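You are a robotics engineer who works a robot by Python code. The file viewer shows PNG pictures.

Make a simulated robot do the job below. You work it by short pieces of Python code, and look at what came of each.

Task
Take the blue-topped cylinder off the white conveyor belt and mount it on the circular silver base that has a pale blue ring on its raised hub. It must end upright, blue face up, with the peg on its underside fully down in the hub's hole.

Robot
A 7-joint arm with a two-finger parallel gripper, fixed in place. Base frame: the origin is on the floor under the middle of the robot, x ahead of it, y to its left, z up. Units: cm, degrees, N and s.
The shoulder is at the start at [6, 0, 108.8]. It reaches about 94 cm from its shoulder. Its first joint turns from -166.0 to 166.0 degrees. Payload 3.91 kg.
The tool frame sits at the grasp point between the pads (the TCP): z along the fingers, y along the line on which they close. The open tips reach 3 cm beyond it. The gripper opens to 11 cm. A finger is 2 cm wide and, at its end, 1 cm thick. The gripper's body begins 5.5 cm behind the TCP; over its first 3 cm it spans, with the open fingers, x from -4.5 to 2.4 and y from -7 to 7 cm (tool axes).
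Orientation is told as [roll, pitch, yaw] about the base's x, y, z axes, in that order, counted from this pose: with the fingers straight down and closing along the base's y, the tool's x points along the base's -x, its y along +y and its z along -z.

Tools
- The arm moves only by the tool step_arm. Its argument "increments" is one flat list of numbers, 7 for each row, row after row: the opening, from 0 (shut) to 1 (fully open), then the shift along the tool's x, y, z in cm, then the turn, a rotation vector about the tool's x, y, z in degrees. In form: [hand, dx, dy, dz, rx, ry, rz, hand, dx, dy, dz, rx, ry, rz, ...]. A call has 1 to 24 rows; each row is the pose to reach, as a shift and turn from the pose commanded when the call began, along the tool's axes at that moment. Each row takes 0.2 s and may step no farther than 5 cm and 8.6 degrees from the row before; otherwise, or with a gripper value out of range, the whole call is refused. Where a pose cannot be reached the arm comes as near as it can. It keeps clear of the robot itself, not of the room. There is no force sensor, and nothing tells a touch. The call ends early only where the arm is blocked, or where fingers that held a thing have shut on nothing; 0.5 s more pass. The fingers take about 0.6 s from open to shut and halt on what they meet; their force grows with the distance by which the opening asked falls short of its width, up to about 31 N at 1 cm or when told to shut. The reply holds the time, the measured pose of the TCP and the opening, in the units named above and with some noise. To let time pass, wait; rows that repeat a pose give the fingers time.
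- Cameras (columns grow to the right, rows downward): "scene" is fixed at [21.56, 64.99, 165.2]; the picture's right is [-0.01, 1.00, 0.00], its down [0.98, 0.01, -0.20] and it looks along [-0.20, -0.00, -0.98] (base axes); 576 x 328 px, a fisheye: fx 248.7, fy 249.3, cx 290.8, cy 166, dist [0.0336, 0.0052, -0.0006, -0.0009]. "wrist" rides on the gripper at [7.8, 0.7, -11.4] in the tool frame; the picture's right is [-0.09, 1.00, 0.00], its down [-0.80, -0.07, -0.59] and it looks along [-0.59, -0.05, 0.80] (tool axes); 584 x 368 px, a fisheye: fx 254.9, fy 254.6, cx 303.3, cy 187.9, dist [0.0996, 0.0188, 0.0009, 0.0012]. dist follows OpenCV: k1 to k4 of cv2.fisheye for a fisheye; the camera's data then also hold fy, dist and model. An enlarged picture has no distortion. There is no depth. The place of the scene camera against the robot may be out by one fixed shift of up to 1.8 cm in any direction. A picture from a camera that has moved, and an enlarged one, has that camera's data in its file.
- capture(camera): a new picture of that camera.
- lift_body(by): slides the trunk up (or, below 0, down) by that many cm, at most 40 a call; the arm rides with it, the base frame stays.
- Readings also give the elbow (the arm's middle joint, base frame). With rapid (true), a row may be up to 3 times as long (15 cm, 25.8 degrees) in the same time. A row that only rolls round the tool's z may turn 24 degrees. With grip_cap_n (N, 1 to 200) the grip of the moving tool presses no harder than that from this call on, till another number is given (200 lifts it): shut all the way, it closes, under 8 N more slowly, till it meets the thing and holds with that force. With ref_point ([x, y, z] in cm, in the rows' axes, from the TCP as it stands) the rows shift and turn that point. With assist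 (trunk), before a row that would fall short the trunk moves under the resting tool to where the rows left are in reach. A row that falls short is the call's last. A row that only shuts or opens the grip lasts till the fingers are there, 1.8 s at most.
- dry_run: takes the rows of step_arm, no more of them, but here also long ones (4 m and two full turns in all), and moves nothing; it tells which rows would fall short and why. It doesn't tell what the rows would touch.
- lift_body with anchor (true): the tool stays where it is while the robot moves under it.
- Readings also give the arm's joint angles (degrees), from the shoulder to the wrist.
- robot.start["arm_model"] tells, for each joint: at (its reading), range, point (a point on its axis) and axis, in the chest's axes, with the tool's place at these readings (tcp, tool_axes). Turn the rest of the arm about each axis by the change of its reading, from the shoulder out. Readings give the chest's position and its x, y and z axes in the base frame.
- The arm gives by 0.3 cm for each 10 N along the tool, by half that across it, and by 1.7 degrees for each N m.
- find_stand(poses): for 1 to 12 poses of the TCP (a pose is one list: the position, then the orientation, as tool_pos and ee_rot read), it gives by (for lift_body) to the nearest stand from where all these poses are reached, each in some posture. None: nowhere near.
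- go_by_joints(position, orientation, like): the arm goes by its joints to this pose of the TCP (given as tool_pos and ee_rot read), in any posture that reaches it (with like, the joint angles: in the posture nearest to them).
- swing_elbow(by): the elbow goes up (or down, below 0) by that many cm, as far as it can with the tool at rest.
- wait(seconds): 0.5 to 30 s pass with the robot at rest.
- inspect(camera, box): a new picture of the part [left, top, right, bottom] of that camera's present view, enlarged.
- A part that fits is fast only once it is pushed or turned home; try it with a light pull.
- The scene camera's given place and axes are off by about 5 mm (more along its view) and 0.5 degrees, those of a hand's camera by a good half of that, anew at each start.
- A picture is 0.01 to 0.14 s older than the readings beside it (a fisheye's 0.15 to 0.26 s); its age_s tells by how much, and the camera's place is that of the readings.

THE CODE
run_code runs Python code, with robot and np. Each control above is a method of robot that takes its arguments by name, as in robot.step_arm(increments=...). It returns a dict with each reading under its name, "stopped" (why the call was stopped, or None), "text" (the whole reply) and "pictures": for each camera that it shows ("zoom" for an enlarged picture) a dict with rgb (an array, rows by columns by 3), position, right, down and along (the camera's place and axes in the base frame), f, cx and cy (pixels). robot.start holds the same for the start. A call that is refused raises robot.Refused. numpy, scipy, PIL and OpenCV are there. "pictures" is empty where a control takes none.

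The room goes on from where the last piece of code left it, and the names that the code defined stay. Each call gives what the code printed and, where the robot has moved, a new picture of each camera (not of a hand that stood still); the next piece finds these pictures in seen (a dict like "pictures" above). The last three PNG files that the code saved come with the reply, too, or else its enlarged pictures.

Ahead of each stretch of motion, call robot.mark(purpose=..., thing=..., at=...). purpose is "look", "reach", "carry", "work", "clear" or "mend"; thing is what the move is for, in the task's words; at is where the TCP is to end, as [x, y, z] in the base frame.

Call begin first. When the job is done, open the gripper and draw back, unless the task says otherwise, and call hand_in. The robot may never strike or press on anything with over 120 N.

Request:
begin()

```text
The code runs in /workdir/runs/start0.
time_s: 0.0
tool_pos: [0.63, 37.81, 128.6]
ee_rot: [-0.1, 0.0, 0.0]
width: 10.98
joint angles: [-89.5, -1.1, 8.5, 93.6, 0.2, 87.5, 98.1]
elbow: [5.67, 3.08, 147.09]
trunk travel left (down, up): [-53.3, 7.7]
chest position: [-0.1, 0.05, 108.76]
chest axes: [[1.0, -0.0004, 0.0], [0.0004, 1.0, -0.0002], [0.0, 0.0002, 1.0]]
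at 0 s; pictures: scene, wrist
```

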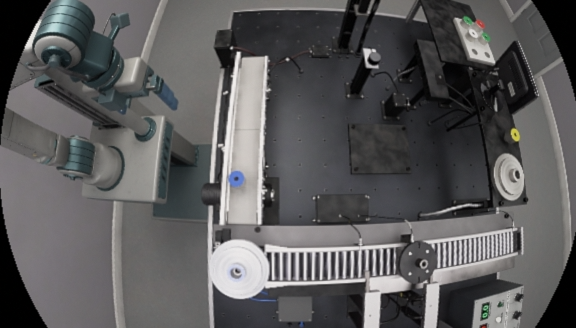

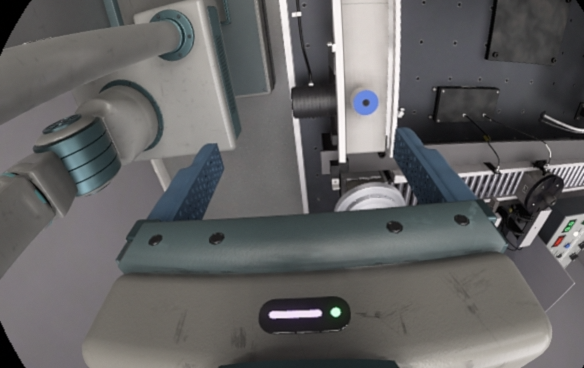

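```python
print(robot.start.keys())
for k,v in robot.start.items():
    if k not in('pictures',): print(k,v)
for c,p in robot.start['pictures'].items():
    print(c,{k:v for k,v in p.items() if k!='rgb'})
from PIL import Image
def save(p,n): Image.fromarray(np.asarray(p['rgb']).astype(np.uint8)).save(n)
z1=robot.inspect(camera='scene',box=[195,220,295,310])['pictures']['zoom']
z2=robot.inspect(camera='scene',box=[470,120,550,210])['pictures']['zoom']
z3=robot.inspect(camera='scene',box=[205,150,275,210])['pictures']['zoom']
print({k:v for k,v in z1.items() if k!='rgb'},z1['rgb'].shape)
```

```text
dict_keys(['stopped', 'text', 'time_s', 'tool_pos', 'ee_rot', 'width', 'joint angles', 'elbow', 'trunk travel left (down, up)', 'chest position', 'chest axes', 'pictures', 'arm_model'])
stopped None
text time_s: 0.0
tool_pos: [0.63, 37.81, 128.6]
ee_rot: [-0.1, 0.0, 0.0]
width: 10.98
joint angles: [-89.5, -1.1, 8.5, 93.6, 0.2, 87.5, 98.1]
elbow: [5.67, 3.08, 147.09]
trunk travel left (down, up): [-53.3, 7.7]
chest position: [-0.1, 0.05, 108.76]
chest axes: [[1.0, -0.0004, 0.0], [0.0004, 1.0, -0.0002], [0.0, 0.0002, 1.0]]
time_s 0.0
tool_pos [0.63, 37.81, 128.6]
ee_rot [-0.1, 0.0, 0.0]
width 10.98
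joint angles [-89.5, -1.1, 8.5, 93.6, 0.2, 87.5, 98.1]
elbow [5.67, 3.08, 147.09]
trunk travel left (down, up) [-53.3, 7.7]
chest position [-0.1, 0.05, 108.76]
chest axes [[1.0, -0.0004, 0.0], [0.0004, 1.0, -0.0002], [0.0, 0.0002, 1.0]]
arm_model {'at': [-89.5, -1.1, 8.54, 93.64, 0.16, 87.45, 98.05], 'range': [[-164.0, 164.0], [-84.0, 118.0], [-147.0, 147.0], [2.0, 147.0], [-164.0, 164.0], [-115.0, 115.0], [-172.0, 172.0]], 'point': [[6.0, -0.02, -15.99], [6.0, -0.02, 0.01], [6.0, -0.24, 11.4], [5.47, 2.99, 38.07], [3.87, 14.23, 41.35], [0.55, 37.78, 40.29], [0.55, 37.78, 33.29]], 'axis': [[0.0, 0.0002, -1.0], [-1.0, 0.0088, 0.0], [-0.0001, -0.0194, 0.9998], [-0.9902, -0.1398, -0.0028], [-0.1396, 0.9892, -0.0444], [-0.9902, -0.1397, 0.0], [0.0, 0.0001, -1.0]], 'slides': [False, False, False, False, False, False, False], 'tcp': [0.55, 37.78, 19.79], 'tool_axes': [[-1.0, 0.0004, 0.0], [0.0004, 1.0, 0.0001], [0.0, 0.0001, -1.0]]}
scene {'position': array([ 21.56,  64.99, 165.2 ]), 'right': array([-0.0072,  1.    ,  0.    ]), 'down': array([ 0.9788,  0.0071, -0.2048]), 'along': array([-0.2048, -0.0015, -0.9788]), 'f': 248.7, 'cx': 290.8, 'cy': 166.0, 'fy': 249.3, 'dist': array([ 0.0336,  0.0052, -0.0006, -0.0009]), 'model': 'fisheye', 'age_s': 0.21}
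wrist {'position': array([ -7.34,  38.6 , 139.9 ]), 'right': array([ 9.00e-02,  9.96e-01, -8.00e-04]), 'down': array([ 0.8009, -0.072 ,  0.5946]), 'along': array([ 0.5921, -0.0542, -0.8041]), 'f': 254.9, 'cx': 303.3, 'cy': 187.9, 'fy': 254.6, 'dist': array([0.0996, 0.0188, 0.0009, 0.0012]), 'model': 'fisheye', 'age_s': 0.226}
{'position': array([ 21.56,  64.99, 165.2 ]), 'right': array([-0.0072,  1.    ,  0.    ]), 'down': array([ 0.9788,  0.0071, -0.2048]), 'along': array([-0.2048, -0.0015, -0.9788]), 'f': 1225.5, 'cx': 553.1, 'cy': -261.8, 'age_s': 0.21} (576, 576, 3)
at 0 s; pictures: 002_zoom.png, 003_zoom.png, 004_zoom.png
```

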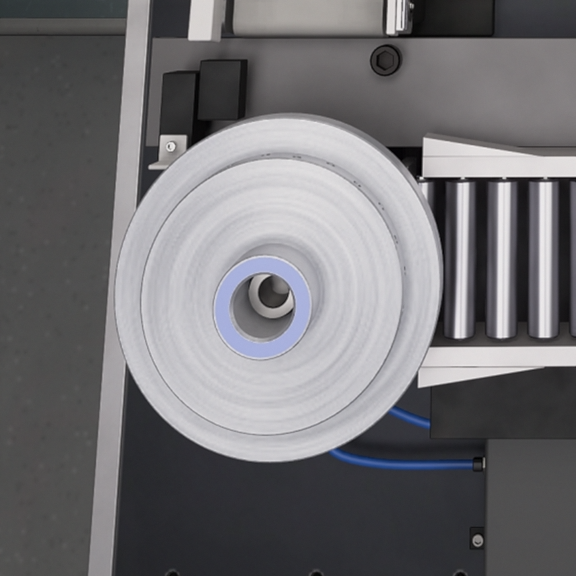

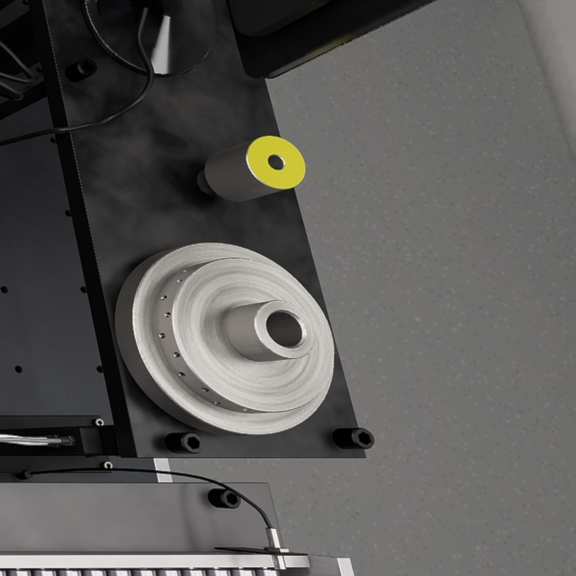

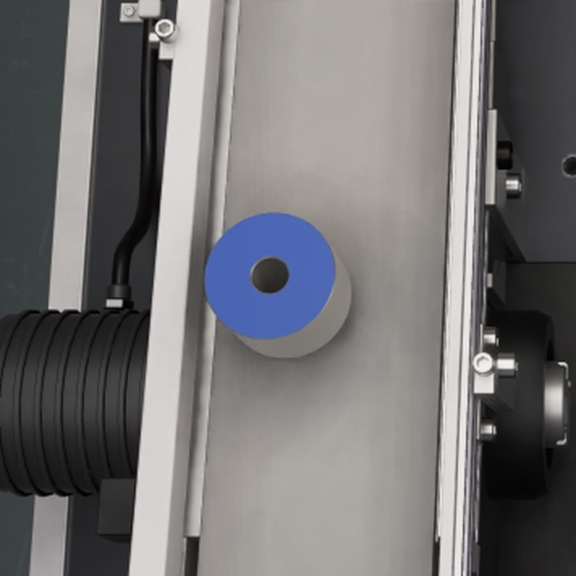

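```python
w1=robot.inspect(camera='wrist',box=[335,72,397,134])['pictures']['zoom']
w2=robot.inspect(camera='wrist',box=[290,60,450,220])['pictures']['zoom']
z4=robot.inspect(camera='scene',box=[150,20,400,328])['pictures']['zoom']
for p in (w1,w2,z3,z4): print({k:v for k,v in p.items() if k!='rgb'},p['rgb'].shape)
```

```text
{'position': array([ -7.34,  38.6 , 139.9 ]), 'right': array([ 9.00e-02,  9.96e-01, -8.00e-04]), 'down': array([ 0.8009, -0.072 ,  0.5946]), 'along': array([ 0.5921, -0.0542, -0.8041]), 'f': 2090.0, 'cx': -257.1, 'cy': 1032.9, 'age_s': 0.226} (584, 584, 3)
{'position': array([ -7.34,  38.6 , 139.9 ]), 'right': array([ 9.00e-02,  9.96e-01, -8.00e-04]), 'down': array([ 0.8009, -0.072 ,  0.5946]), 'along': array([ 0.5921, -0.0542, -0.8041]), 'f': 811.5, 'cx': 44.8, 'cy': 471.3, 'age_s': 0.226} (584, 584, 3)
{'position': array([ 21.56,  64.99, 165.2 ]), 'right': array([-0.0072,  1.    ,  0.    ]), 'down': array([ 0.9788,  0.0071, -0.2048]), 'along': array([-0.2048, -0.0015, -0.9788]), 'f': 1935.3, 'cx': 699.0, 'cy': 173.4, 'age_s': 0.21} (576, 576, 3)
{'position': array([ 21.56,  64.99, 165.2 ]), 'right': array([-0.0072,  1.    ,  0.    ]), 'down': array([ 0.9788,  0.0071, -0.2048]), 'along': array([-0.2048, -0.0015, -0.9788]), 'f': 365.5, 'cx': 323.0, 'cy': 268.3, 'age_s': 0.21} (576, 576, 3)
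at 0 s; pictures: 005_zoom.png, 006_zoom.png, 007_zoom.png
```

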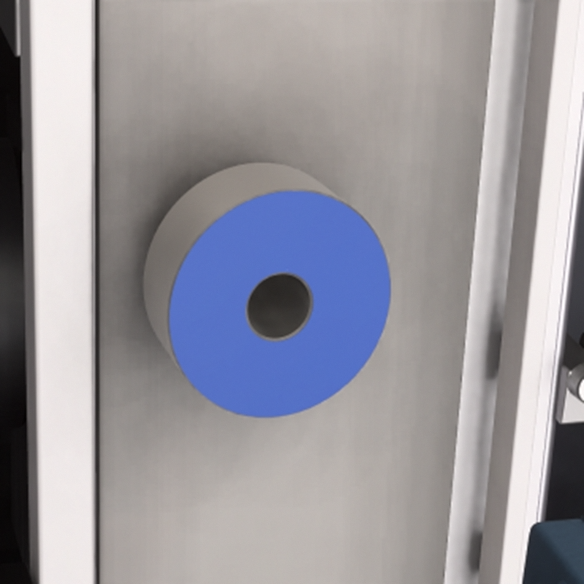

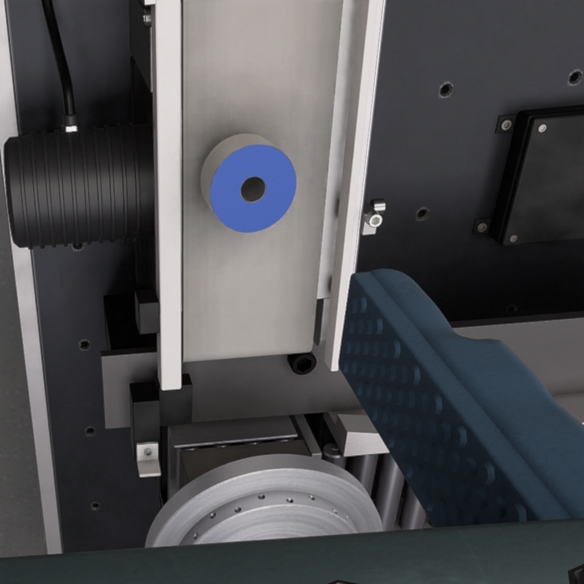

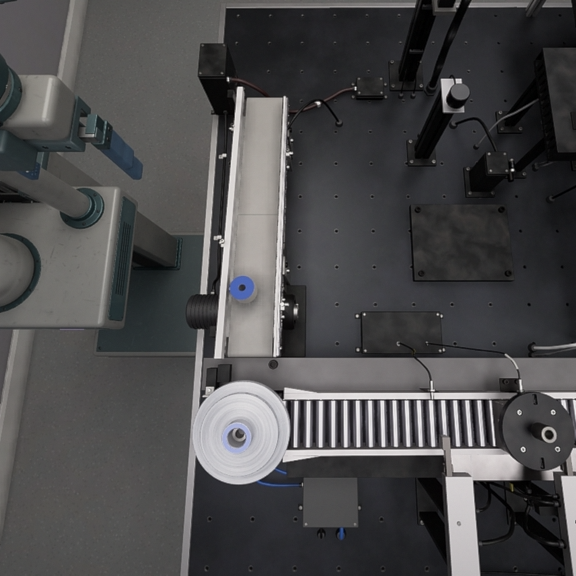

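```python
import cv2
from scipy.spatial.transform import Rotation as Rot
from scipy.optimize import least_squares
def ray(p,u,v):
    if p.get('model')=='fisheye':
        K=np.array([[p['f'],0,p['cx']],[0,p['fy'],p['cy']],[0,0,1.]])
        x,y=cv2.fisheye.undistortPoints(np.array([[[u,v]]],float),K,np.array(p['dist'],float))[0,0]
    else:
        x=(u-p['cx'])/p['f'];y=(v-p['cy'])/p['f']
    d=x*np.array(p['right'])+y*np.array(p['down'])+np.array(p['along'])
    return np.array(p['position'],float),d/np.linalg.norm(d)
def tri(*rs):
    A=np.zeros((3,3));b=np.zeros(3)
    for o,d in rs:
        M=np.eye(3)-np.outer(d,d);A+=M;b+=M@o
    X=np.linalg.solve(A,b)
    return X,[np.linalg.norm(np.cross(X-o,d)) for o,d in rs]
def onz(p,u,v,z):
    o,d=ray(p,u,v);return o+d*(z-o[2])/d[2]
def proj(p,X):
    X=np.atleast_2d(X)-p['position']
    x=X@p['right'];y=X@p['down'];z=X@p['along']
    return np.c_[p['cx']+p['f']*x/z,p['cy']+p['f']*y/z]
def bluecont(p,thr=40):
    a=p['rgb'].astype(int)
    m=((a[...,2]-a[...,0]>thr)&(a[...,2]-a[...,1]>thr*0.75)).astype(np.uint8)
    cs,h=cv2.findContours(m,cv2.RETR_CCOMP,cv2.CHAIN_APPROX_NONE)
    cs=sorted(cs,key=cv2.contourArea,reverse=True)
    return [c[:,0,:].astype(float) for c in cs]
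def circ(P):
    A=np.c_[2*P[:,0],2*P[:,1],np.ones(len(P))];s=np.linalg.lstsq(A,(P[:,:2]**2).sum(1),rcond=None)[0]
    r=np.sqrt(s[2]+s[0]**2+s[1]**2)
    return s[0],s[1],r,np.std(np.hypot(P[:,0]-s[0],P[:,1]-s[1]))
def circz(p,c,z): return np.round(circ(np.array([onz(p,u,v,z) for u,v in c])),3)
cw=bluecont(w1)[0];cs=bluecont(z3)[0]
ew=cv2.fitEllipse(cw.astype(np.float32));es=cv2.fitEllipse(cs.astype(np.float32))
print(ew,es)
print(tri(ray(w1,*ew[0]),ray(z3,*es[0])))
for z in (90,92,94,96,98,100,102):
    print(z,circz(w1,cw,z),circz(z3,cs,z))
print('bolt',tri(ray(w2,302,363),ray(z1,385,60)))
print('bracket',tri(ray(w2,148,453),ray(z1,171,147)))
print('railbolt',tri(ray(w2,376,220),ray(z3,483,364)))
ch=bluecont(z1,20)
for z in (88,92,96,100): print(z,circz(z1,ch[0],z),circz(z1,ch[1],z))
```

```text
((279.2639465332031, 303.56597900390625), (207.8538818359375, 237.80032348632812), 40.059898376464844) ((269.1168518066406, 275.26788330078125), (122.6225357055664, 131.90162658691406), 58.14666748046875)
(array([ 9.55829478, 48.91172186, 90.90111644]), [np.float64(0.9168256071620279), np.float64(0.9168256071620278)])
90 [9.3000e+00 4.9766e+01 2.6110e+00 2.9000e-02] [1.0017e+01 4.8025e+01 2.5100e+00 2.8000e-02]
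92 [8.6330e+00 4.9318e+01 2.5060e+00 2.8000e-02] [1.0324e+01 4.8476e+01 2.4430e+00 2.7000e-02]
94 [7.9660e+00 4.8871e+01 2.4020e+00 2.7000e-02] [1.0631e+01 4.8927e+01 2.3760e+00 2.6000e-02]
96 [7.2990e+00 4.8423e+01 2.2970e+00 2.6000e-02] [1.0938e+01 4.9378e+01 2.3100e+00 2.6000e-02]
98 [6.6320e+00 4.7976e+01 2.1920e+00 2.4000e-02] [1.1245e+01 4.9830e+01 2.2430e+00 2.5000e-02]
100 [5.9650e+00 4.7528e+01 2.0880e+00 2.3000e-02] [1.1552e+01 5.0281e+01 2.1760e+00 2.4000e-02]
102 [5.2980e+00 4.7081e+01 1.9830e+00 2.2000e-02] [1.1859e+01 5.0732e+01 2.1090e+00 2.3000e-02]
bolt (array([25.21254833, 54.93930198, 84.83806334]), [np.float64(0.7638502987442242), np.float64(0.7638502987442118)])
bracket (array([30.28731599, 42.73631965, 88.09350699]), [np.float64(0.7214639738836192), np.float64(0.7214639738836187)])
railbolt (array([12.75665791, 57.10019711, 89.39157741]), [np.float64(0.9042343916225859), np.float64(0.9042343916225826)])
88 [3.9605e+01 4.8045e+01 2.7570e+00 2.1000e-02] [3.9603e+01 4.8044e+01 1.9580e+00 1.8000e-02]
92 [3.8670e+01 4.8923e+01 2.6140e+00 2.0000e-02] [3.8669e+01 4.8922e+01 1.8570e+00 1.7000e-02]
96 [3.7735e+01 4.9801e+01 2.4710e+00 1.9000e-02] [3.7734e+01 4.9800e+01 1.7550e+00 1.6000e-02]
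100 [3.6800e+01 5.0679e+01 2.3280e+00 1.8000e-02] [3.6799e+01 5.0678e+01 1.6540e+00 1.5000e-02]
at 0 s; pictures: none, as the robot has not moved
```

```python
np.set_printoptions(suppress=True,precision=3,linewidth=150)
def conefit(p,c):
    # returns two (center_dir*dist for unit radius, normal) solutions
    x=(c[:,0]-p['cx'])/p['f'];y=(c[:,1]-p['cy'])/p['f']
    mx,my=x.mean(),y.mean();s=x.std()
    X=(x-mx)/s;Y=(y-my)/s
    D=np.c_[X*X,X*Y,Y*Y,X,Y,np.ones(len(X))]
    a,b,c_,d,e,f=np.linalg.svd(D,full_matrices=False)[2][-1]
    Q=np.array([[a,b/2,d/2],[b/2,c_,e/2],[d/2,e/2,f]])
    T=np.array([[1/s,0,-mx/s],[0,1/s,-my/s],[0,0,1]]);Q=T.T@Q@T
    w,V=np.linalg.eigh(Q)
    if (w>0).sum()==1: w,V=np.linalg.eigh(-Q)
    l3,l2,l1=w;e3,e2,e1=V.T
    R=np.array([p['right'],p['down'],p['along']]).T
    out=[]
    for sg in (1,-1):
        n=sg*np.sqrt((l1-l2)/(l1-l3))*e1+np.sqrt((l2-l3)/(l1-l3))*e3
        C=(sg*l3*np.sqrt((l1-l2)/(l1-l3))*e1+l1*np.sqrt((l2-l3)/(l1-l3))*e3)/np.sqrt(-l1*l3)
        if C[2]<0:C=-C
        n=R@n
        if n[2]<0:n=-n
        out.append((R@C,n))
    return out
w3=robot.inspect(camera='wrist',box=[344,80,386,122])['pictures']['zoom']
z5=robot.inspect(camera='scene',box=[222,164,252,194])['pictures']['zoom']
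z6=robot.inspect(camera='scene',box=[500,120,530,150])['pictures']['zoom']
for p in (w1,z3,w3,z5):
    print(p['f'],conefit(p,bluecont(p)[0]))
print(conefit(z1,ch[0]))
```

```text
2090.0 [(array([  6.448,   4.33 , -19.349]), array([-0.084,  0.002,  0.997])), (array([  6.429,   4.312, -19.36 ]), array([-0.503, -0.396,  0.768]))]
1935.3 [(array([ -4.558,  -6.695, -29.676]), array([-0.095,  0.001,  0.996])), (array([ -4.544,  -6.682, -29.681]), array([0.375, 0.411, 0.831]))]
2178.6 [(array([  6.449,   4.33 , -19.353]), array([-0.083,  0.004,  0.997])), (array([  6.429,   4.312, -19.363]), array([-0.503, -0.398,  0.767]))]
2148.8 [(array([ -4.552,  -6.693, -29.712]), array([0.372, 0.413, 0.831])), (array([ -4.567,  -6.706, -29.706]), array([-0.092, -0.001,  0.996]))]
[(array([  6.526,  -6.126, -27.912]), array([0.041, 0.018, 0.999])), (array([  6.51 ,  -6.114, -27.918]), array([-0.462,  0.377,  0.803]))]
at 0 s; pictures: 008_zoom.png, 009_zoom.png, 010_zoom.png
```

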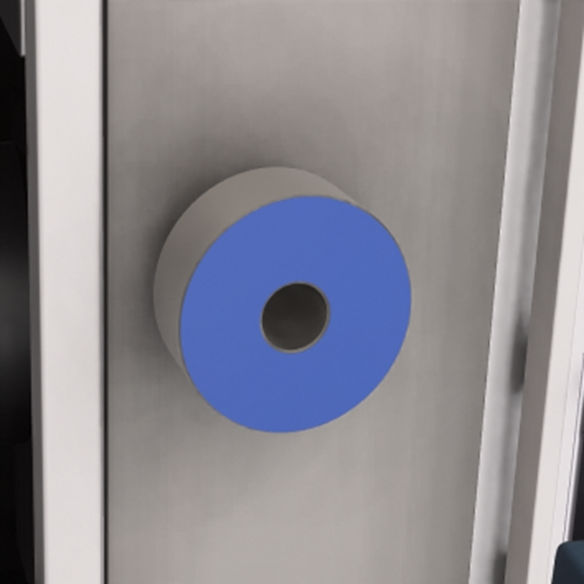

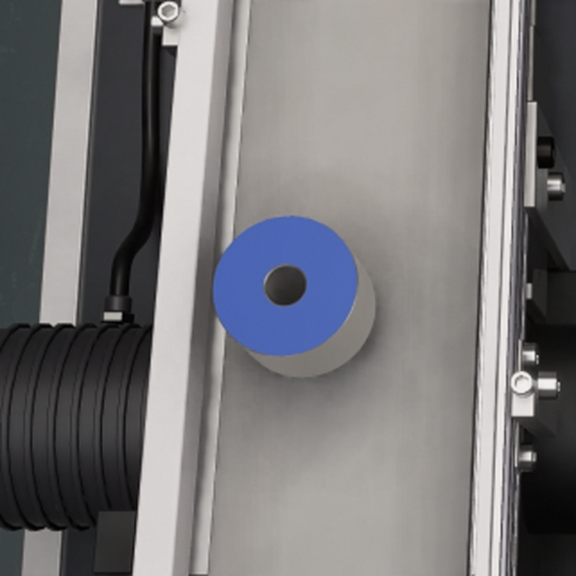

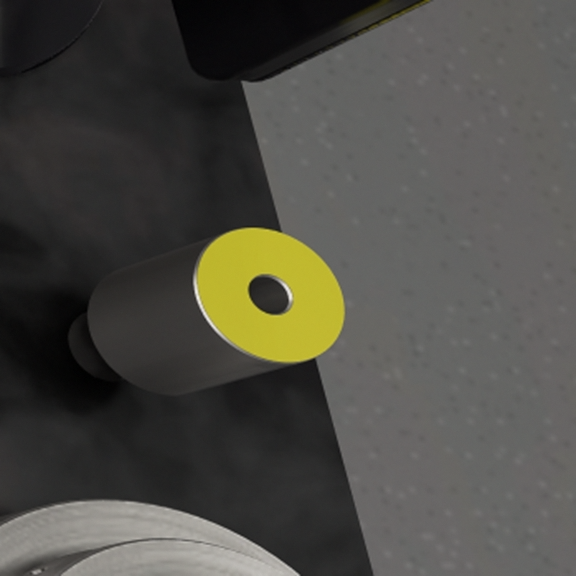

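```python
z7=robot.inspect(camera='scene',box=[222,257,252,287])['pictures']['zoom']
z8=robot.inspect(camera='scene',box=[205,234,275,304])['pictures']['zoom']
w4=robot.inspect(camera='wrist',box=[325,140,415,220])['pictures']['zoom']
from scipy.ndimage import map_coordinates, gaussian_filter
def basis(n):
    n=np.array(n,float);n/=np.linalg.norm(n);a=np.cross([0,1,0],n);a/=np.linalg.norm(a);return a,np.cross(n,a),n
def circ3(C,n,r,th=None):
    if th is None: th=np.linspace(0,2*np.pi,180,endpoint=False)
    a,b,n=basis(n);return np.array(C)+r*(np.outer(np.cos(th),a)+np.outer(np.sin(th),b))
def refine(p,pts,chan,w=4,sign=0,closed=True):
    img=gaussian_filter(chan.astype(float),1.0)
    t=np.gradient(pts,axis=0);t/=np.linalg.norm(t,axis=1)[:,None];nn=np.c_[t[:,1],-t[:,0]]
    if ((pts-pts.mean(0))*nn).sum()<0: nn=-nn
    s=np.arange(-w,w+.01,.1);out=[];st=[]
    for q,n in zip(pts,nn):
        v=map_coordinates(img,[q[1]+s*n[1],q[0]+s*n[0]],order=3,prefilter=False,mode='nearest')
        g=np.gradient(v)*10;g=np.abs(g) if sign==0 else g*sign
        i=np.argmax(g);out.append(q+s[i]*n);st.append(g[i])
    return np.array(out),np.array(st)
def ellpts(c,N=180):
    (x,y),(a,b),t=cv2.fitEllipse(c.astype(np.float32));th=np.linspace(0,2*np.pi,N,endpoint=False);t=np.radians(t)
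    return np.c_[x+a/2*np.cos(th)*np.cos(t)-b/2*np.sin(th)*np.sin(t),y+a/2*np.cos(th)*np.sin(t)+b/2*np.sin(th)*np.cos(t)]
def bl(p): a=p['rgb'].astype(float);return a[...,2]-a[...,0]
def gr(p): return p['rgb'].astype(float).mean(2)
def subblue(p,thr,i=0): return refine(p,ellpts(bluecont(p,thr)[i]),bl(p))[0]
for p in (w3,z5): print(conefit(p,subblue(p,40)))
for p in (z1,z7,z8):
    for i in (0,1): print(i,conefit(p,subblue(p,20,i)))
```

```text
[(array([  6.439,   4.324, -19.326]), array([-0.086,  0.003,  0.996])), (array([  6.42 ,   4.306, -19.336]), array([-0.501, -0.397,  0.769]))]
[(array([ -4.538,  -6.671, -29.618]), array([0.372, 0.413, 0.831])), (array([ -4.552,  -6.684, -29.612]), array([-0.091, -0.001,  0.996]))]
0 [(array([  6.539,  -6.139, -27.975]), array([0.036, 0.024, 0.999])), (array([  6.523,  -6.128, -27.981]), array([-0.458,  0.372,  0.807]))]
1 [(array([  9.206,  -8.646, -39.379]), array([0.035, 0.018, 0.999])), (array([  9.195,  -8.638, -39.383]), array([-0.456,  0.378,  0.805]))]
0 [(array([  6.536,  -6.129, -27.95 ]), array([0.033, 0.028, 0.999])), (array([  6.52 ,  -6.117, -27.956]), array([-0.456,  0.369,  0.81 ]))]
1 [(array([  9.18 ,  -8.609, -39.258]), array([0.033, 0.023, 0.999])), (array([  9.169,  -8.601, -39.262]), array([-0.456,  0.373,  0.808]))]
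0 [(array([  6.538,  -6.141, -27.977]), array([0.034, 0.025, 0.999])), (array([  6.522,  -6.13 , -27.983]), array([-0.456,  0.372,  0.809]))]
1 [(array([  9.192,  -8.635, -39.334]), array([0.034, 0.021, 0.999])), (array([  9.181,  -8.627, -39.338]), array([-0.456,  0.375,  0.807]))]
at 0 s; pictures: 011_zoom.png, 012_zoom.png, 013_zoom.png
```

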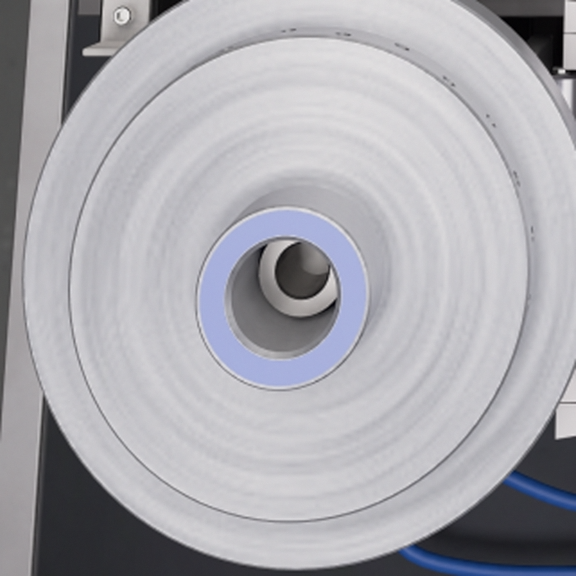

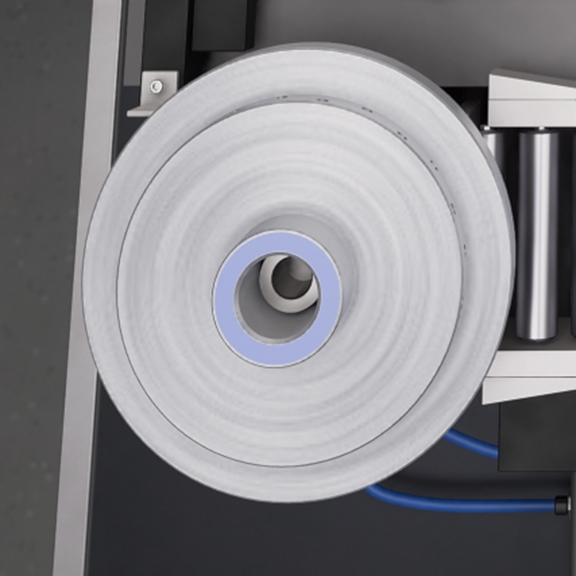

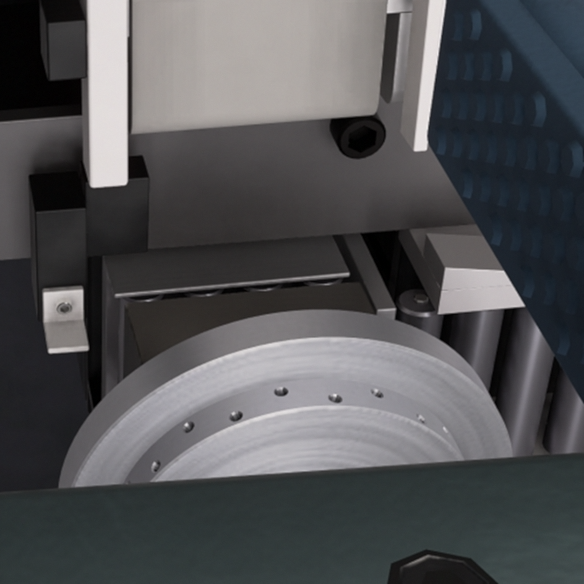

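```python
def fitedge(p,pts,chan,w=4,sign=0,it=3,N=240,keep=0.8):
    c=np.array(pts,float)
    for k in range(it):
        e=ellpts(c,N);q,st=refine(p,e,chan,w if k==0 else 2,sign)
        e2=ellpts(q,2000);d=np.array([np.min(np.linalg.norm(e2-x,axis=1)) for x in q])
        c=q[d<=np.quantile(d,keep)]
    return c
def overlay(p,curves,name,sc=2):
    im=cv2.resize(np.ascontiguousarray(p['rgb']).astype(np.uint8),None,fx=sc,fy=sc,interpolation=cv2.INTER_CUBIC)
    cols=[(255,0,0),(0,200,0),(255,160,0),(0,200,255),(255,0,255),(255,255,0)]
    for i,c in enumerate(curves):
        for u,v in c:
            if abs(u)<5000 and abs(v)<5000: cv2.circle(im,(int(round((u+.5)*sc-.5)),int(round((v+.5)*sc-.5))),1,cols[i%6],-1)
    Image.fromarray(im).save(name)
d1=fitedge(z8,[(117,295),(285,102),(462,270),(280,466),(165,160),(415,400),(160,412),(412,148)],gr(z8),w=7,sign=-1)
d2=fitedge(z8,[(83,290),(305,50),(510,265),(285,502),(150,117),(440,432),(143,440),(450,108)],gr(z8),w=4,sign=-1)
print(conefit(z8,d1));print(conefit(z8,d2))
overlay(z8,[d1,d2],'o1.png')
```

```text
[(array([  2.279,  -2.162, -10.161]), array([0.032, 0.023, 0.999])), (array([  2.237,  -2.131, -10.177]), array([-0.437,  0.361,  0.824]))]
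[(array([ 1.778, -1.695, -8.127]), array([0.027, 0.02 , 0.999])), (array([ 1.728, -1.657, -8.146]), array([-0.421,  0.358,  0.833]))]
at 0 s; pictures: o1.png
```

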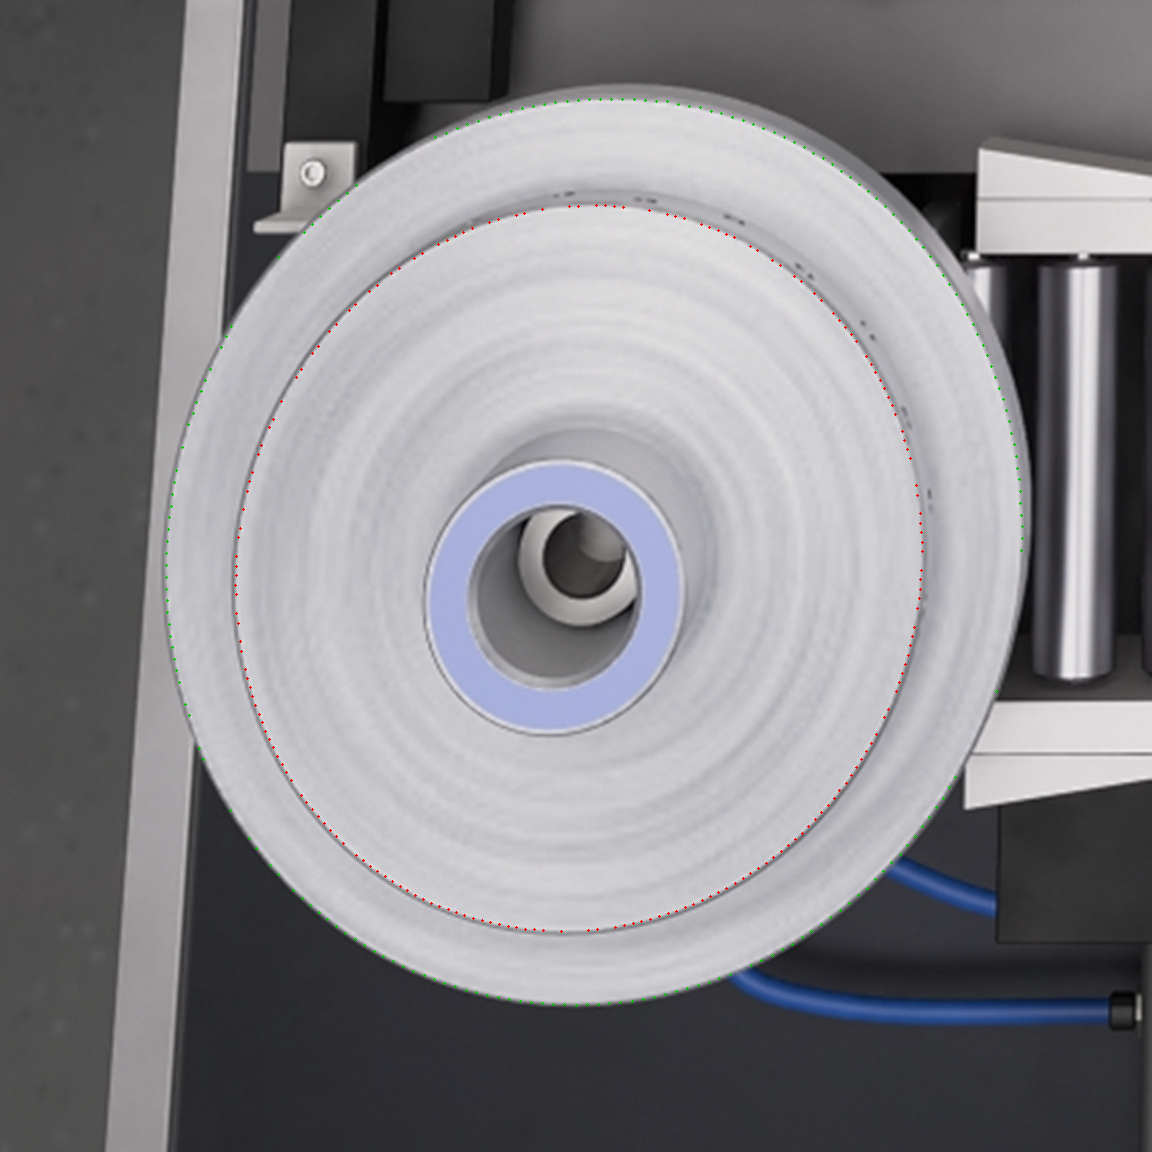

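```python
def shifted(p,s): q=dict(p);q['position']=np.array(p['position'])+s;return q
r=2.48
Ct=w3['position']+r*np.array([6.439,4.324,-19.326]);sh=Ct-(z5['position']+r*np.array([-4.552,-6.684,-29.612]));print(Ct,sh)
nc=np.array([-0.087,0.002,0.996]);nc/=np.linalg.norm(nc)
S=lambda p:shifted(p,sh)
print('bolt',tri(ray(w2,302,363),ray(S(z1),385,60)))
print('bracket',tri(ray(w2,148,453),ray(S(z1),171,147)))
print('railbolt',tri(ray(w2,376,220),ray(S(z3),483,364)))
print('railL end outer',tri(ray(w4,89,186),ray(S(z1),189,40)))
print('railL end inner',tri(ray(w4,128,184),ray(S(z1),212,40)))
print('railR end ',tri(ray(w4,428,149),ray(S(z1),397,35)))
# disc radius via wrist arcs
nb=np.array([0.032,0.023,0.999])
for name,dirv,pts in (('up',[2.279,-2.162,-10.161],[(330,405),(200,445),(430,435)]),('low',[1.778,-1.695,-8.127],[(330,337),(120,415),(480,405)])):
    f=lambda R:[np.min(np.linalg.norm(proj(w4,circ3(S(z8)['position']+R*np.array(dirv),nb,R,np.linspace(0,6.28,3000)))-q,axis=1)) for q in pts]
    Rs=np.arange(6,10,.01);R=Rs[np.argmin([sum(f(R)) for R in Rs])];print(name,R,f(R),S(z8)['position']+R*np.array(dirv))
    if name=='up':Cu=S(z8)['position']+R*np.array(dirv)
hd=np.array([6.538,-6.141,-27.977])
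X,e=tri((Cu,nb/np.linalg.norm(nb)),(S(z8)['position'],hd/np.linalg.norm(hd)));print('hub',X,e,(X-S(z8)['position'])/hd)
overlay(w3,[proj(w3,circ3(Ct-nc*L,nc,2.55)) for L in (0,4,5,6,7)],'o1.png')
overlay(z5,[proj(S(z5),circ3(Ct-nc*L,nc,2.55)) for L in (0,4,5,6,7)],'o2.png')
a=z6['rgb'].astype(float);ye=a[...,0]-a[...,2]
cy=fitedge(z6,[(197,275),(250,228),(344,310),(290,362),(320,260),(222,332)],ye,w=6)
sol=conefit(z6,cy);print(sol)
s=max(sol,key=lambda s:s[1][2]);Cy=z6['position']+r*s[0]
overlay(z6,[proj(z6,circ3(Cy-s[1]*L,s[1],R)) for L,R in ((0,2.55),(6,2.55),(7,2.55),(8.5,1.5),(9.5,1.5))],'o3.png')
```

```text
[ 8.629 49.324 91.972] [-1.642  0.91   0.209]
bolt (array([24.079, 55.276, 85.746]), [np.float64(0.08862664401133481), np.float64(0.08862664401134597)])
bracket (array([28.964, 43.227, 89.164]), [np.float64(0.03772674052069604), np.float64(0.037726740520686156)])
railbolt (array([11.813, 57.437, 90.185]), [np.float64(0.0026844934540020174), np.float64(0.002684493453998235)])
railL end outer (array([22.759, 44.144, 90.165]), [np.float64(0.061668398643721374), np.float64(0.06166839864373645)])
railL end inner (array([22.738, 45.56 , 90.284]), [np.float64(0.049401674943385036), np.float64(0.04940167494338265)])
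railR end  (array([22.386, 56.535, 90.022]), [np.float64(0.05668666768665221), np.float64(0.05668666768665749)])
up 6.759999999999984 [np.float64(1.5675988518275314), np.float64(0.8212026660495142), np.float64(4.754767834707347)] [35.324 51.285 96.721]
low 8.669999999999943 [np.float64(1.9098290176314845), np.float64(0.3129856933664427), np.float64(11.859828740324975)] [35.333 51.204 94.948]
hub [35.404 51.345 99.124] [np.float64(0.006216532428634541), np.float64(0.006216532428652184)] [2.369 2.37  2.369]
[(array([-10.531,  33.619, -26.269]), array([-0.289,  0.914,  0.284])), (array([-10.535,  33.632, -26.251]), array([-0.002, -0.003,  1.   ]))]
at 0 s; pictures: o1.png, o2.png, o3.png
```

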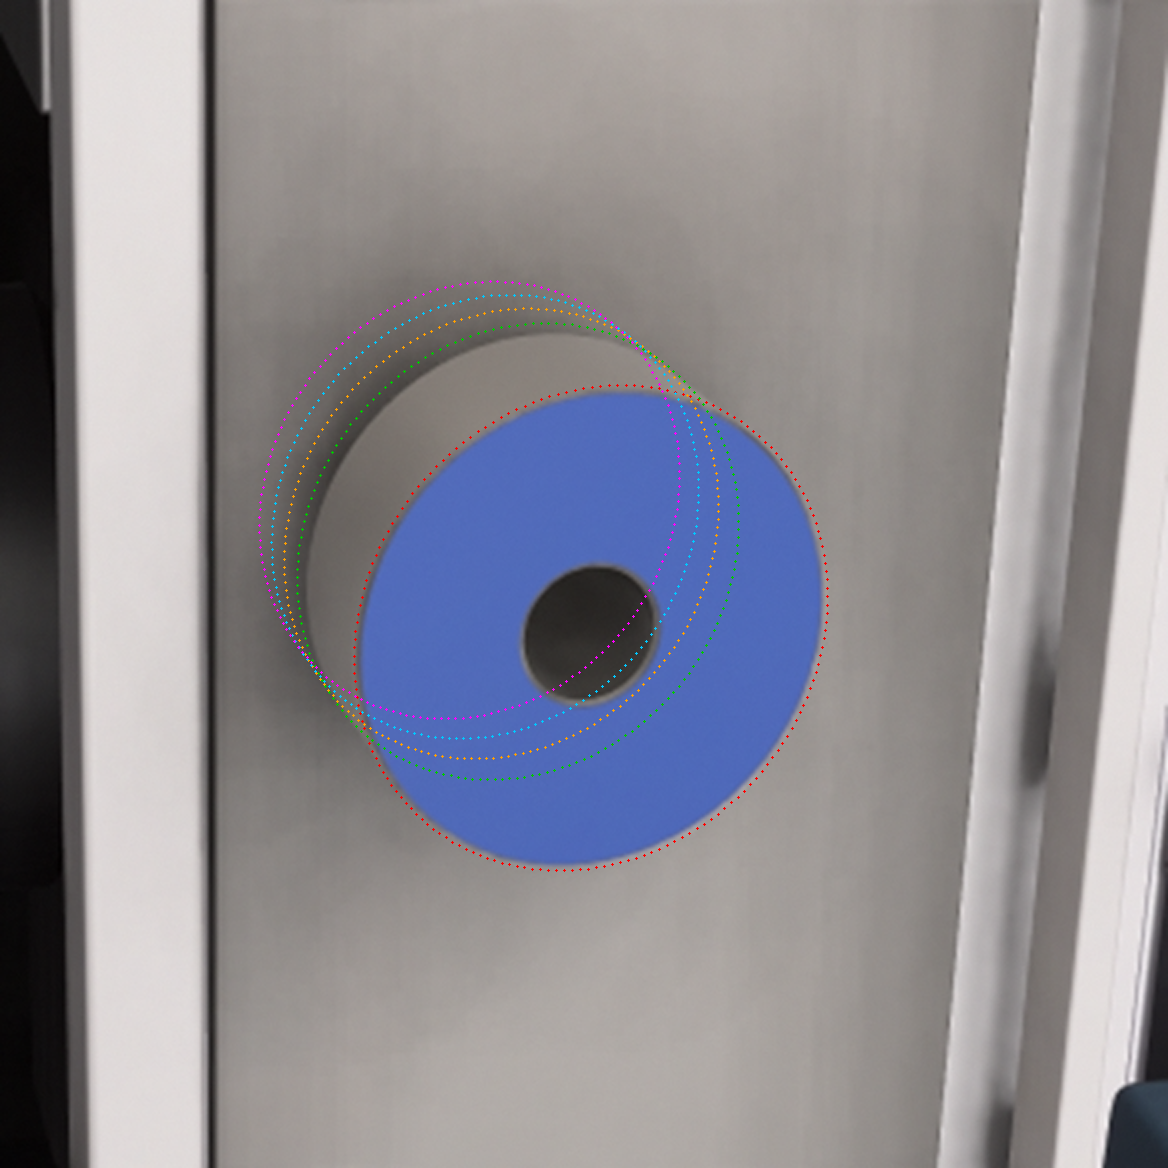

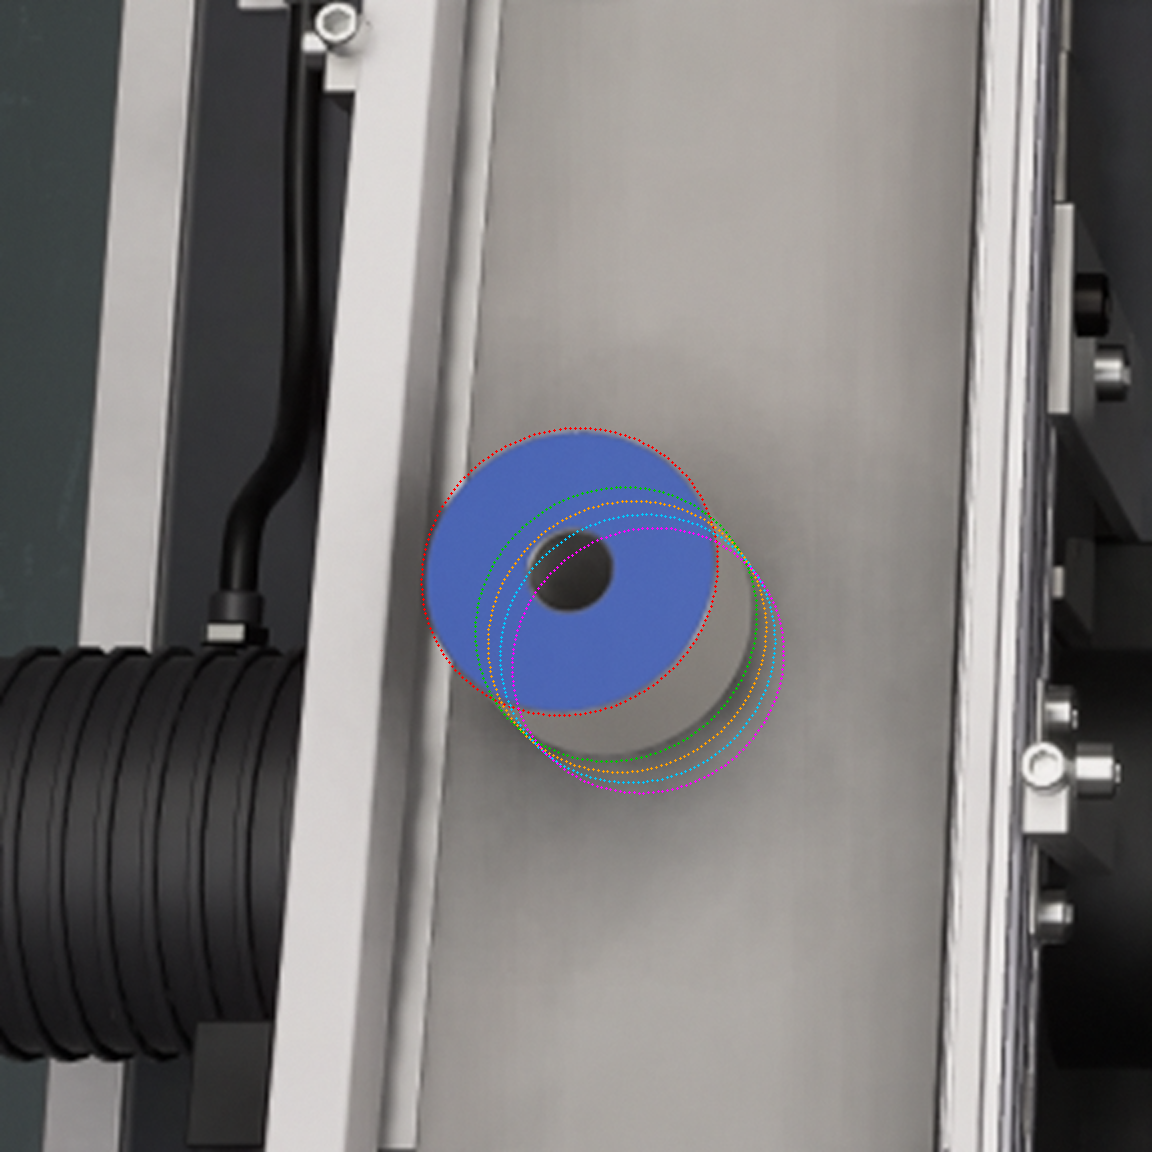

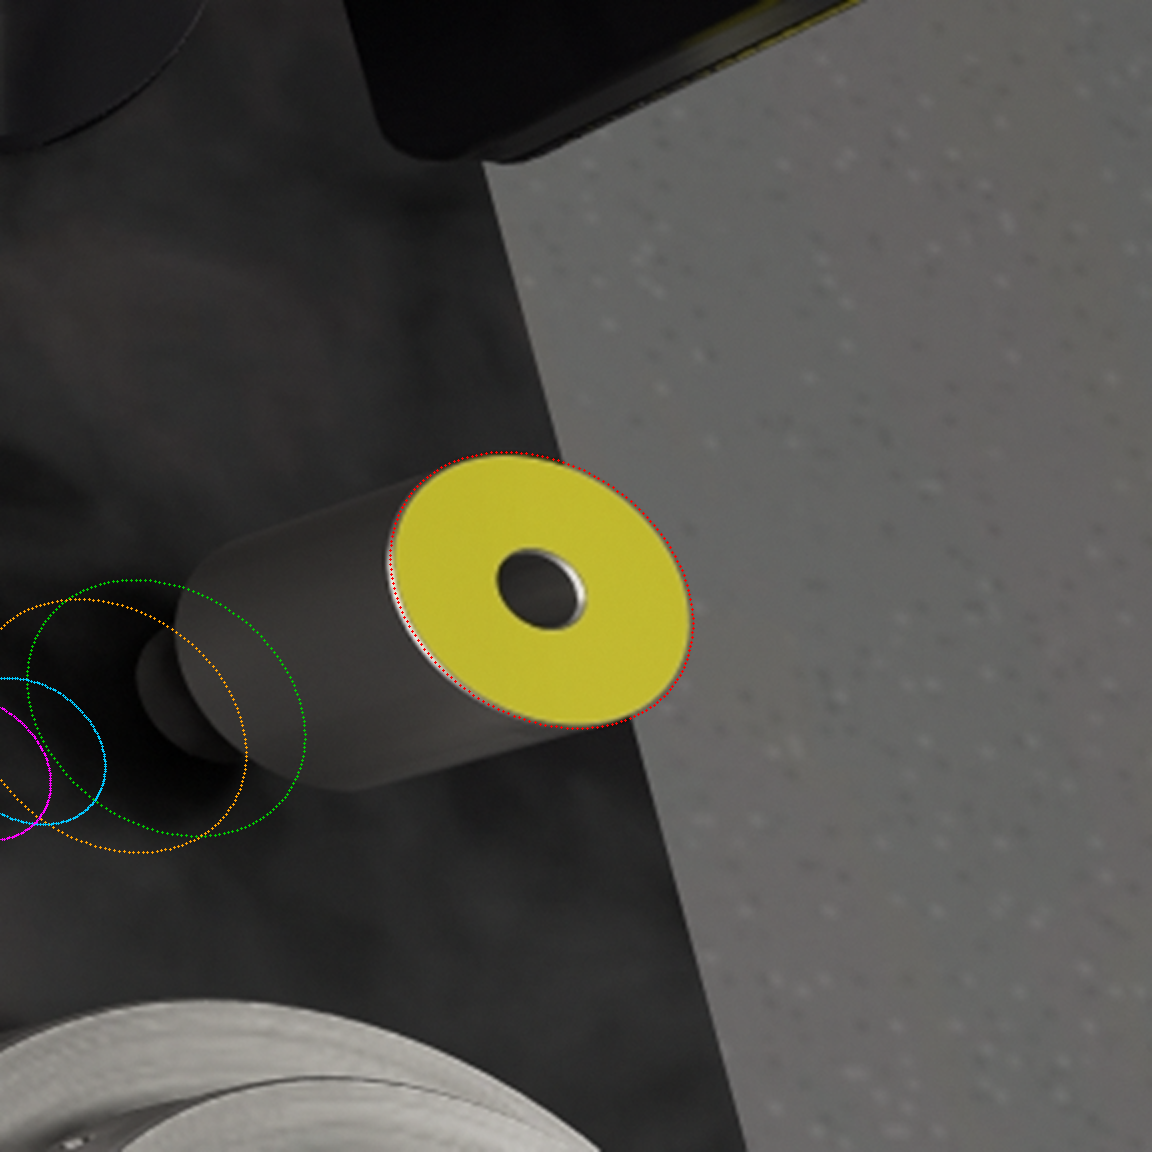

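```python
R0=np.diag([-1.,1,-1])
def Rof(rpy): return Rot.from_euler('xyz',rpy,degrees=True).as_matrix()@R0
def rpyof(R): return Rot.from_matrix(R@R0).as_euler('xyz',degrees=True)
def Raxis(n,yaw=0):
    z=-np.array(n,float);z/=np.linalg.norm(z);y=np.array([-np.sin(np.radians(yaw)),np.cos(np.radians(yaw)),0]);x=np.cross(y,z);x/=np.linalg.norm(x);return np.c_[x,np.cross(z,x),z]
cmd={'p':np.array([0.52,37.82,128.57]),'R':Rof([0,0,0]),'h':1.0}
def rows_of(ps):
    out=[]
    for h,p,R in ps:
        out+= [float(h)]+list(map(float,cmd['R'].T@(p-cmd['p'])))+list(map(float,Rot.from_matrix(cmd['R'].T@R).as_rotvec(degrees=True)))
    return out
def path(ctrl,R1,h1,N,rwin=(0,1),hwin=(0,1)):
    from math import comb
    P=np.array([cmd['p']]+[np.array(c,float) for c in ctrl]);n=len(P)-1
    t=np.linspace(0,1,500);B=sum(comb(n,i)*np.outer(t**i*(1-t)**(n-i),P[i]) for i in range(n+1))
    L=np.r_[0,np.cumsum(np.linalg.norm(np.diff(B,axis=0),axis=1))];L=L/L[-1] if L[-1]>0 else t
    rv=Rot.from_matrix(cmd['R'].T@R1).as_rotvec();ps=[]
    for k in range(1,N+1):
        u=k/N;s=3*u*u-2*u**3
        p=np.array([np.interp(s,L,B[:,j]) for j in range(3)])
        a=np.clip((s-rwin[0])/(rwin[1]-rwin[0]),0,1);b=np.clip((s-hwin[0])/(hwin[1]-hwin[0]),0,1)
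        ps.append((cmd['h']+(h1-cmd['h'])*b,p,cmd['R']@Rot.from_rotvec(rv*a).as_matrix()))
    return ps
log=[]
def go(ps,**kw):
    r=robot.step_arm(increments=rows_of(ps),**kw)
    cmd.update(h=ps[-1][0],p=ps[-1][1].copy(),R=ps[-1][2].copy());log.append((dict(cmd),r))
    print(r['text']);print('stopped',r['stopped'],'cmd',cmd['p'],rpyof(cmd['R']));return r
Rg=Raxis(nc);pre=Ct+nc*7.5
ps=path([pre+nc*11,pre],Rg,0.68,13)
dr=robot.dry_run(increments=rows_of(ps+[(0.68,Ct+nc*.5,Rg),(0.68,Ct+nc*14,Rg),(0.68,np.array([35.5,51.4,107]),Raxis(nb)),(0.68,np.array([35.5,51.4,103]),Raxis(nb))]));print(dr['text'])
```

```text
every row is in reach
at 0 s; pictures: scene, wrist
```

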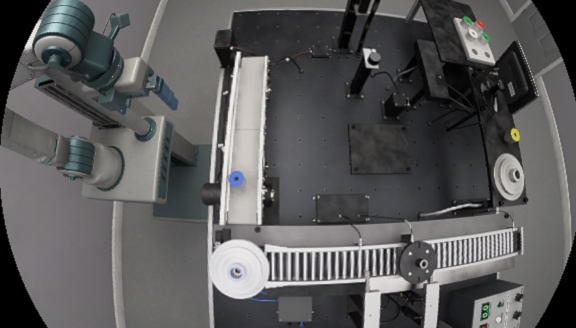

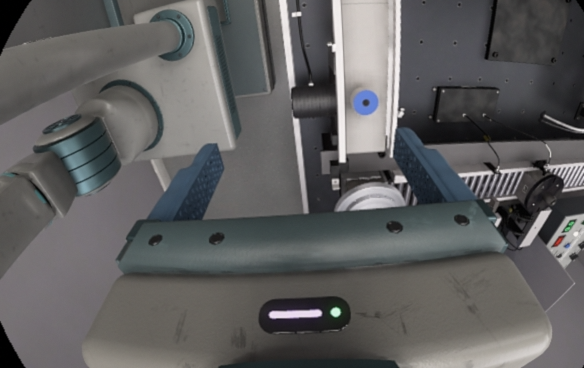

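```python
fL0=robot.inspect(camera='wrist',box=[165,135,245,215])['pictures']['zoom']
fR0=robot.inspect(camera='wrist',box=[380,120,460,200])['pictures']['zoom']
sF0=robot.inspect(camera='scene',box=[135,65,190,120])['pictures']['zoom']
save(fL0,'fL0.png');save(fR0,'fR0.png')
robot.mark(purpose='reach',thing='blue-topped cylinder',at=[float(x) for x in pre])
r1=go(ps)
```

```text
time_s: 3.1
tool_pos: [7.99, 49.42, 99.27]
ee_rot: [-0.3, -4.9, -0.1]
width: 7.41
joint angles: [-86.9, 27.8, 3.5, 104.7, -8.8, 48.0, 96.0]
elbow: [7.1, 21.03, 140.5]
joints allow a turn about the tool's z of: [90.0, -310.0]
trunk travel left (down, up): [-53.3, 7.7]
chest position: [-0.11, 0.06, 108.77]
chest axes: [[1.0, 0.0, 0.0001], [0.0, 1.0, -0.0003], [-0.0001, 0.0003, 1.0]]
stopped None cmd [ 7.976 49.339 99.443] [-0.115 -4.992  0.   ]
at 3 s; pictures: scene, wrist, fL0.png, fR0.png
```

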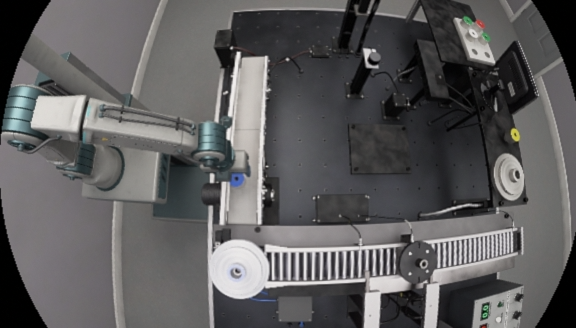

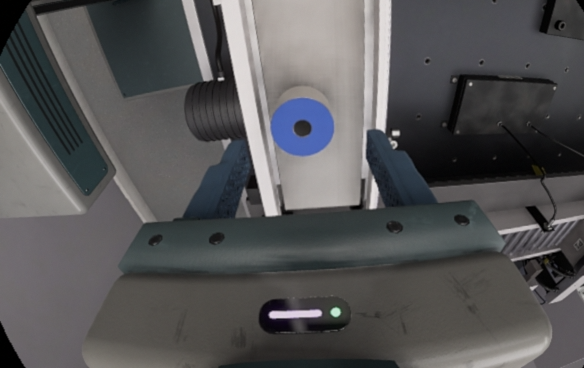

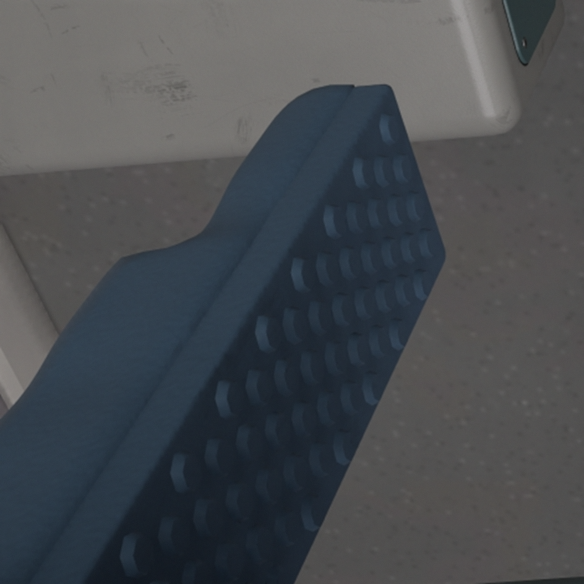

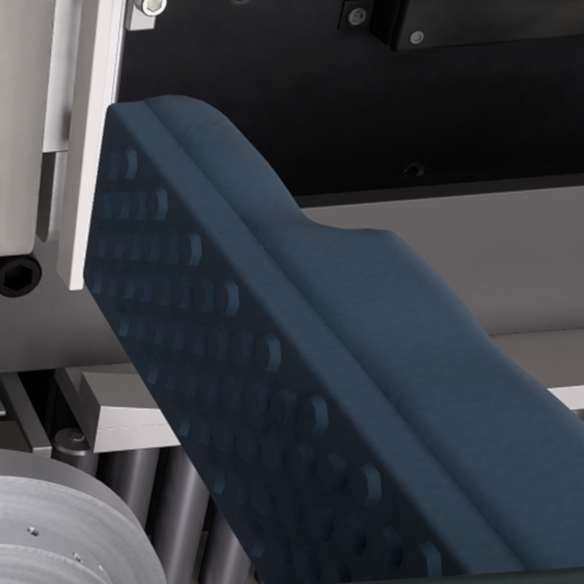

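```python
a1=robot.inspect(camera='wrist',box=[257,77,347,167])['pictures']['zoom']
a2=robot.inspect(camera='wrist',box=[210,30,420,240])['pictures']['zoom']
fL1=robot.inspect(camera='wrist',box=[200,130,280,210])['pictures']['zoom']
fR1=robot.inspect(camera='wrist',box=[350,120,430,200])['pictures']['zoom']
print({k:v for k,v in a1.items() if k!='rgb'})
ca=subblue(a1,40);sol=conefit(a1,ca);print(sol)
s=max(sol,key=lambda s:s[1][2])
d0=np.array([6.439,4.324,-19.326])
dd=s[0]-d0;rr=(w3['position']-a1['position'])@dd/(dd@dd);print('r',rr,w3['position']+rr*d0,a1['position']+rr*s[0])
save(a2,'a2.png');save(fL1,'fL1.png');save(fR1,'fR1.png')
```

```text
{'position': array([ -0.79,  50.09, 110.02]), 'right': array([0.089, 0.996, 0.005]), 'down': array([ 0.748, -0.07 ,  0.66 ]), 'along': array([ 0.658, -0.055, -0.751]), 'f': 1548.7, 'cx': 300.2, 'cy': 711.2, 'age_s': 0.231}
[(array([ 3.814, -0.332, -7.18 ]), array([-0.086,  0.003,  0.996])), (array([ 3.736, -0.324, -7.221]), array([-0.769,  0.071,  0.635]))]
r 2.4624287844880817 [ 8.516 49.248 92.311] [ 8.601 49.272 92.339]
at 3 s; pictures: a2.png, fL1.png, fR1.png
```

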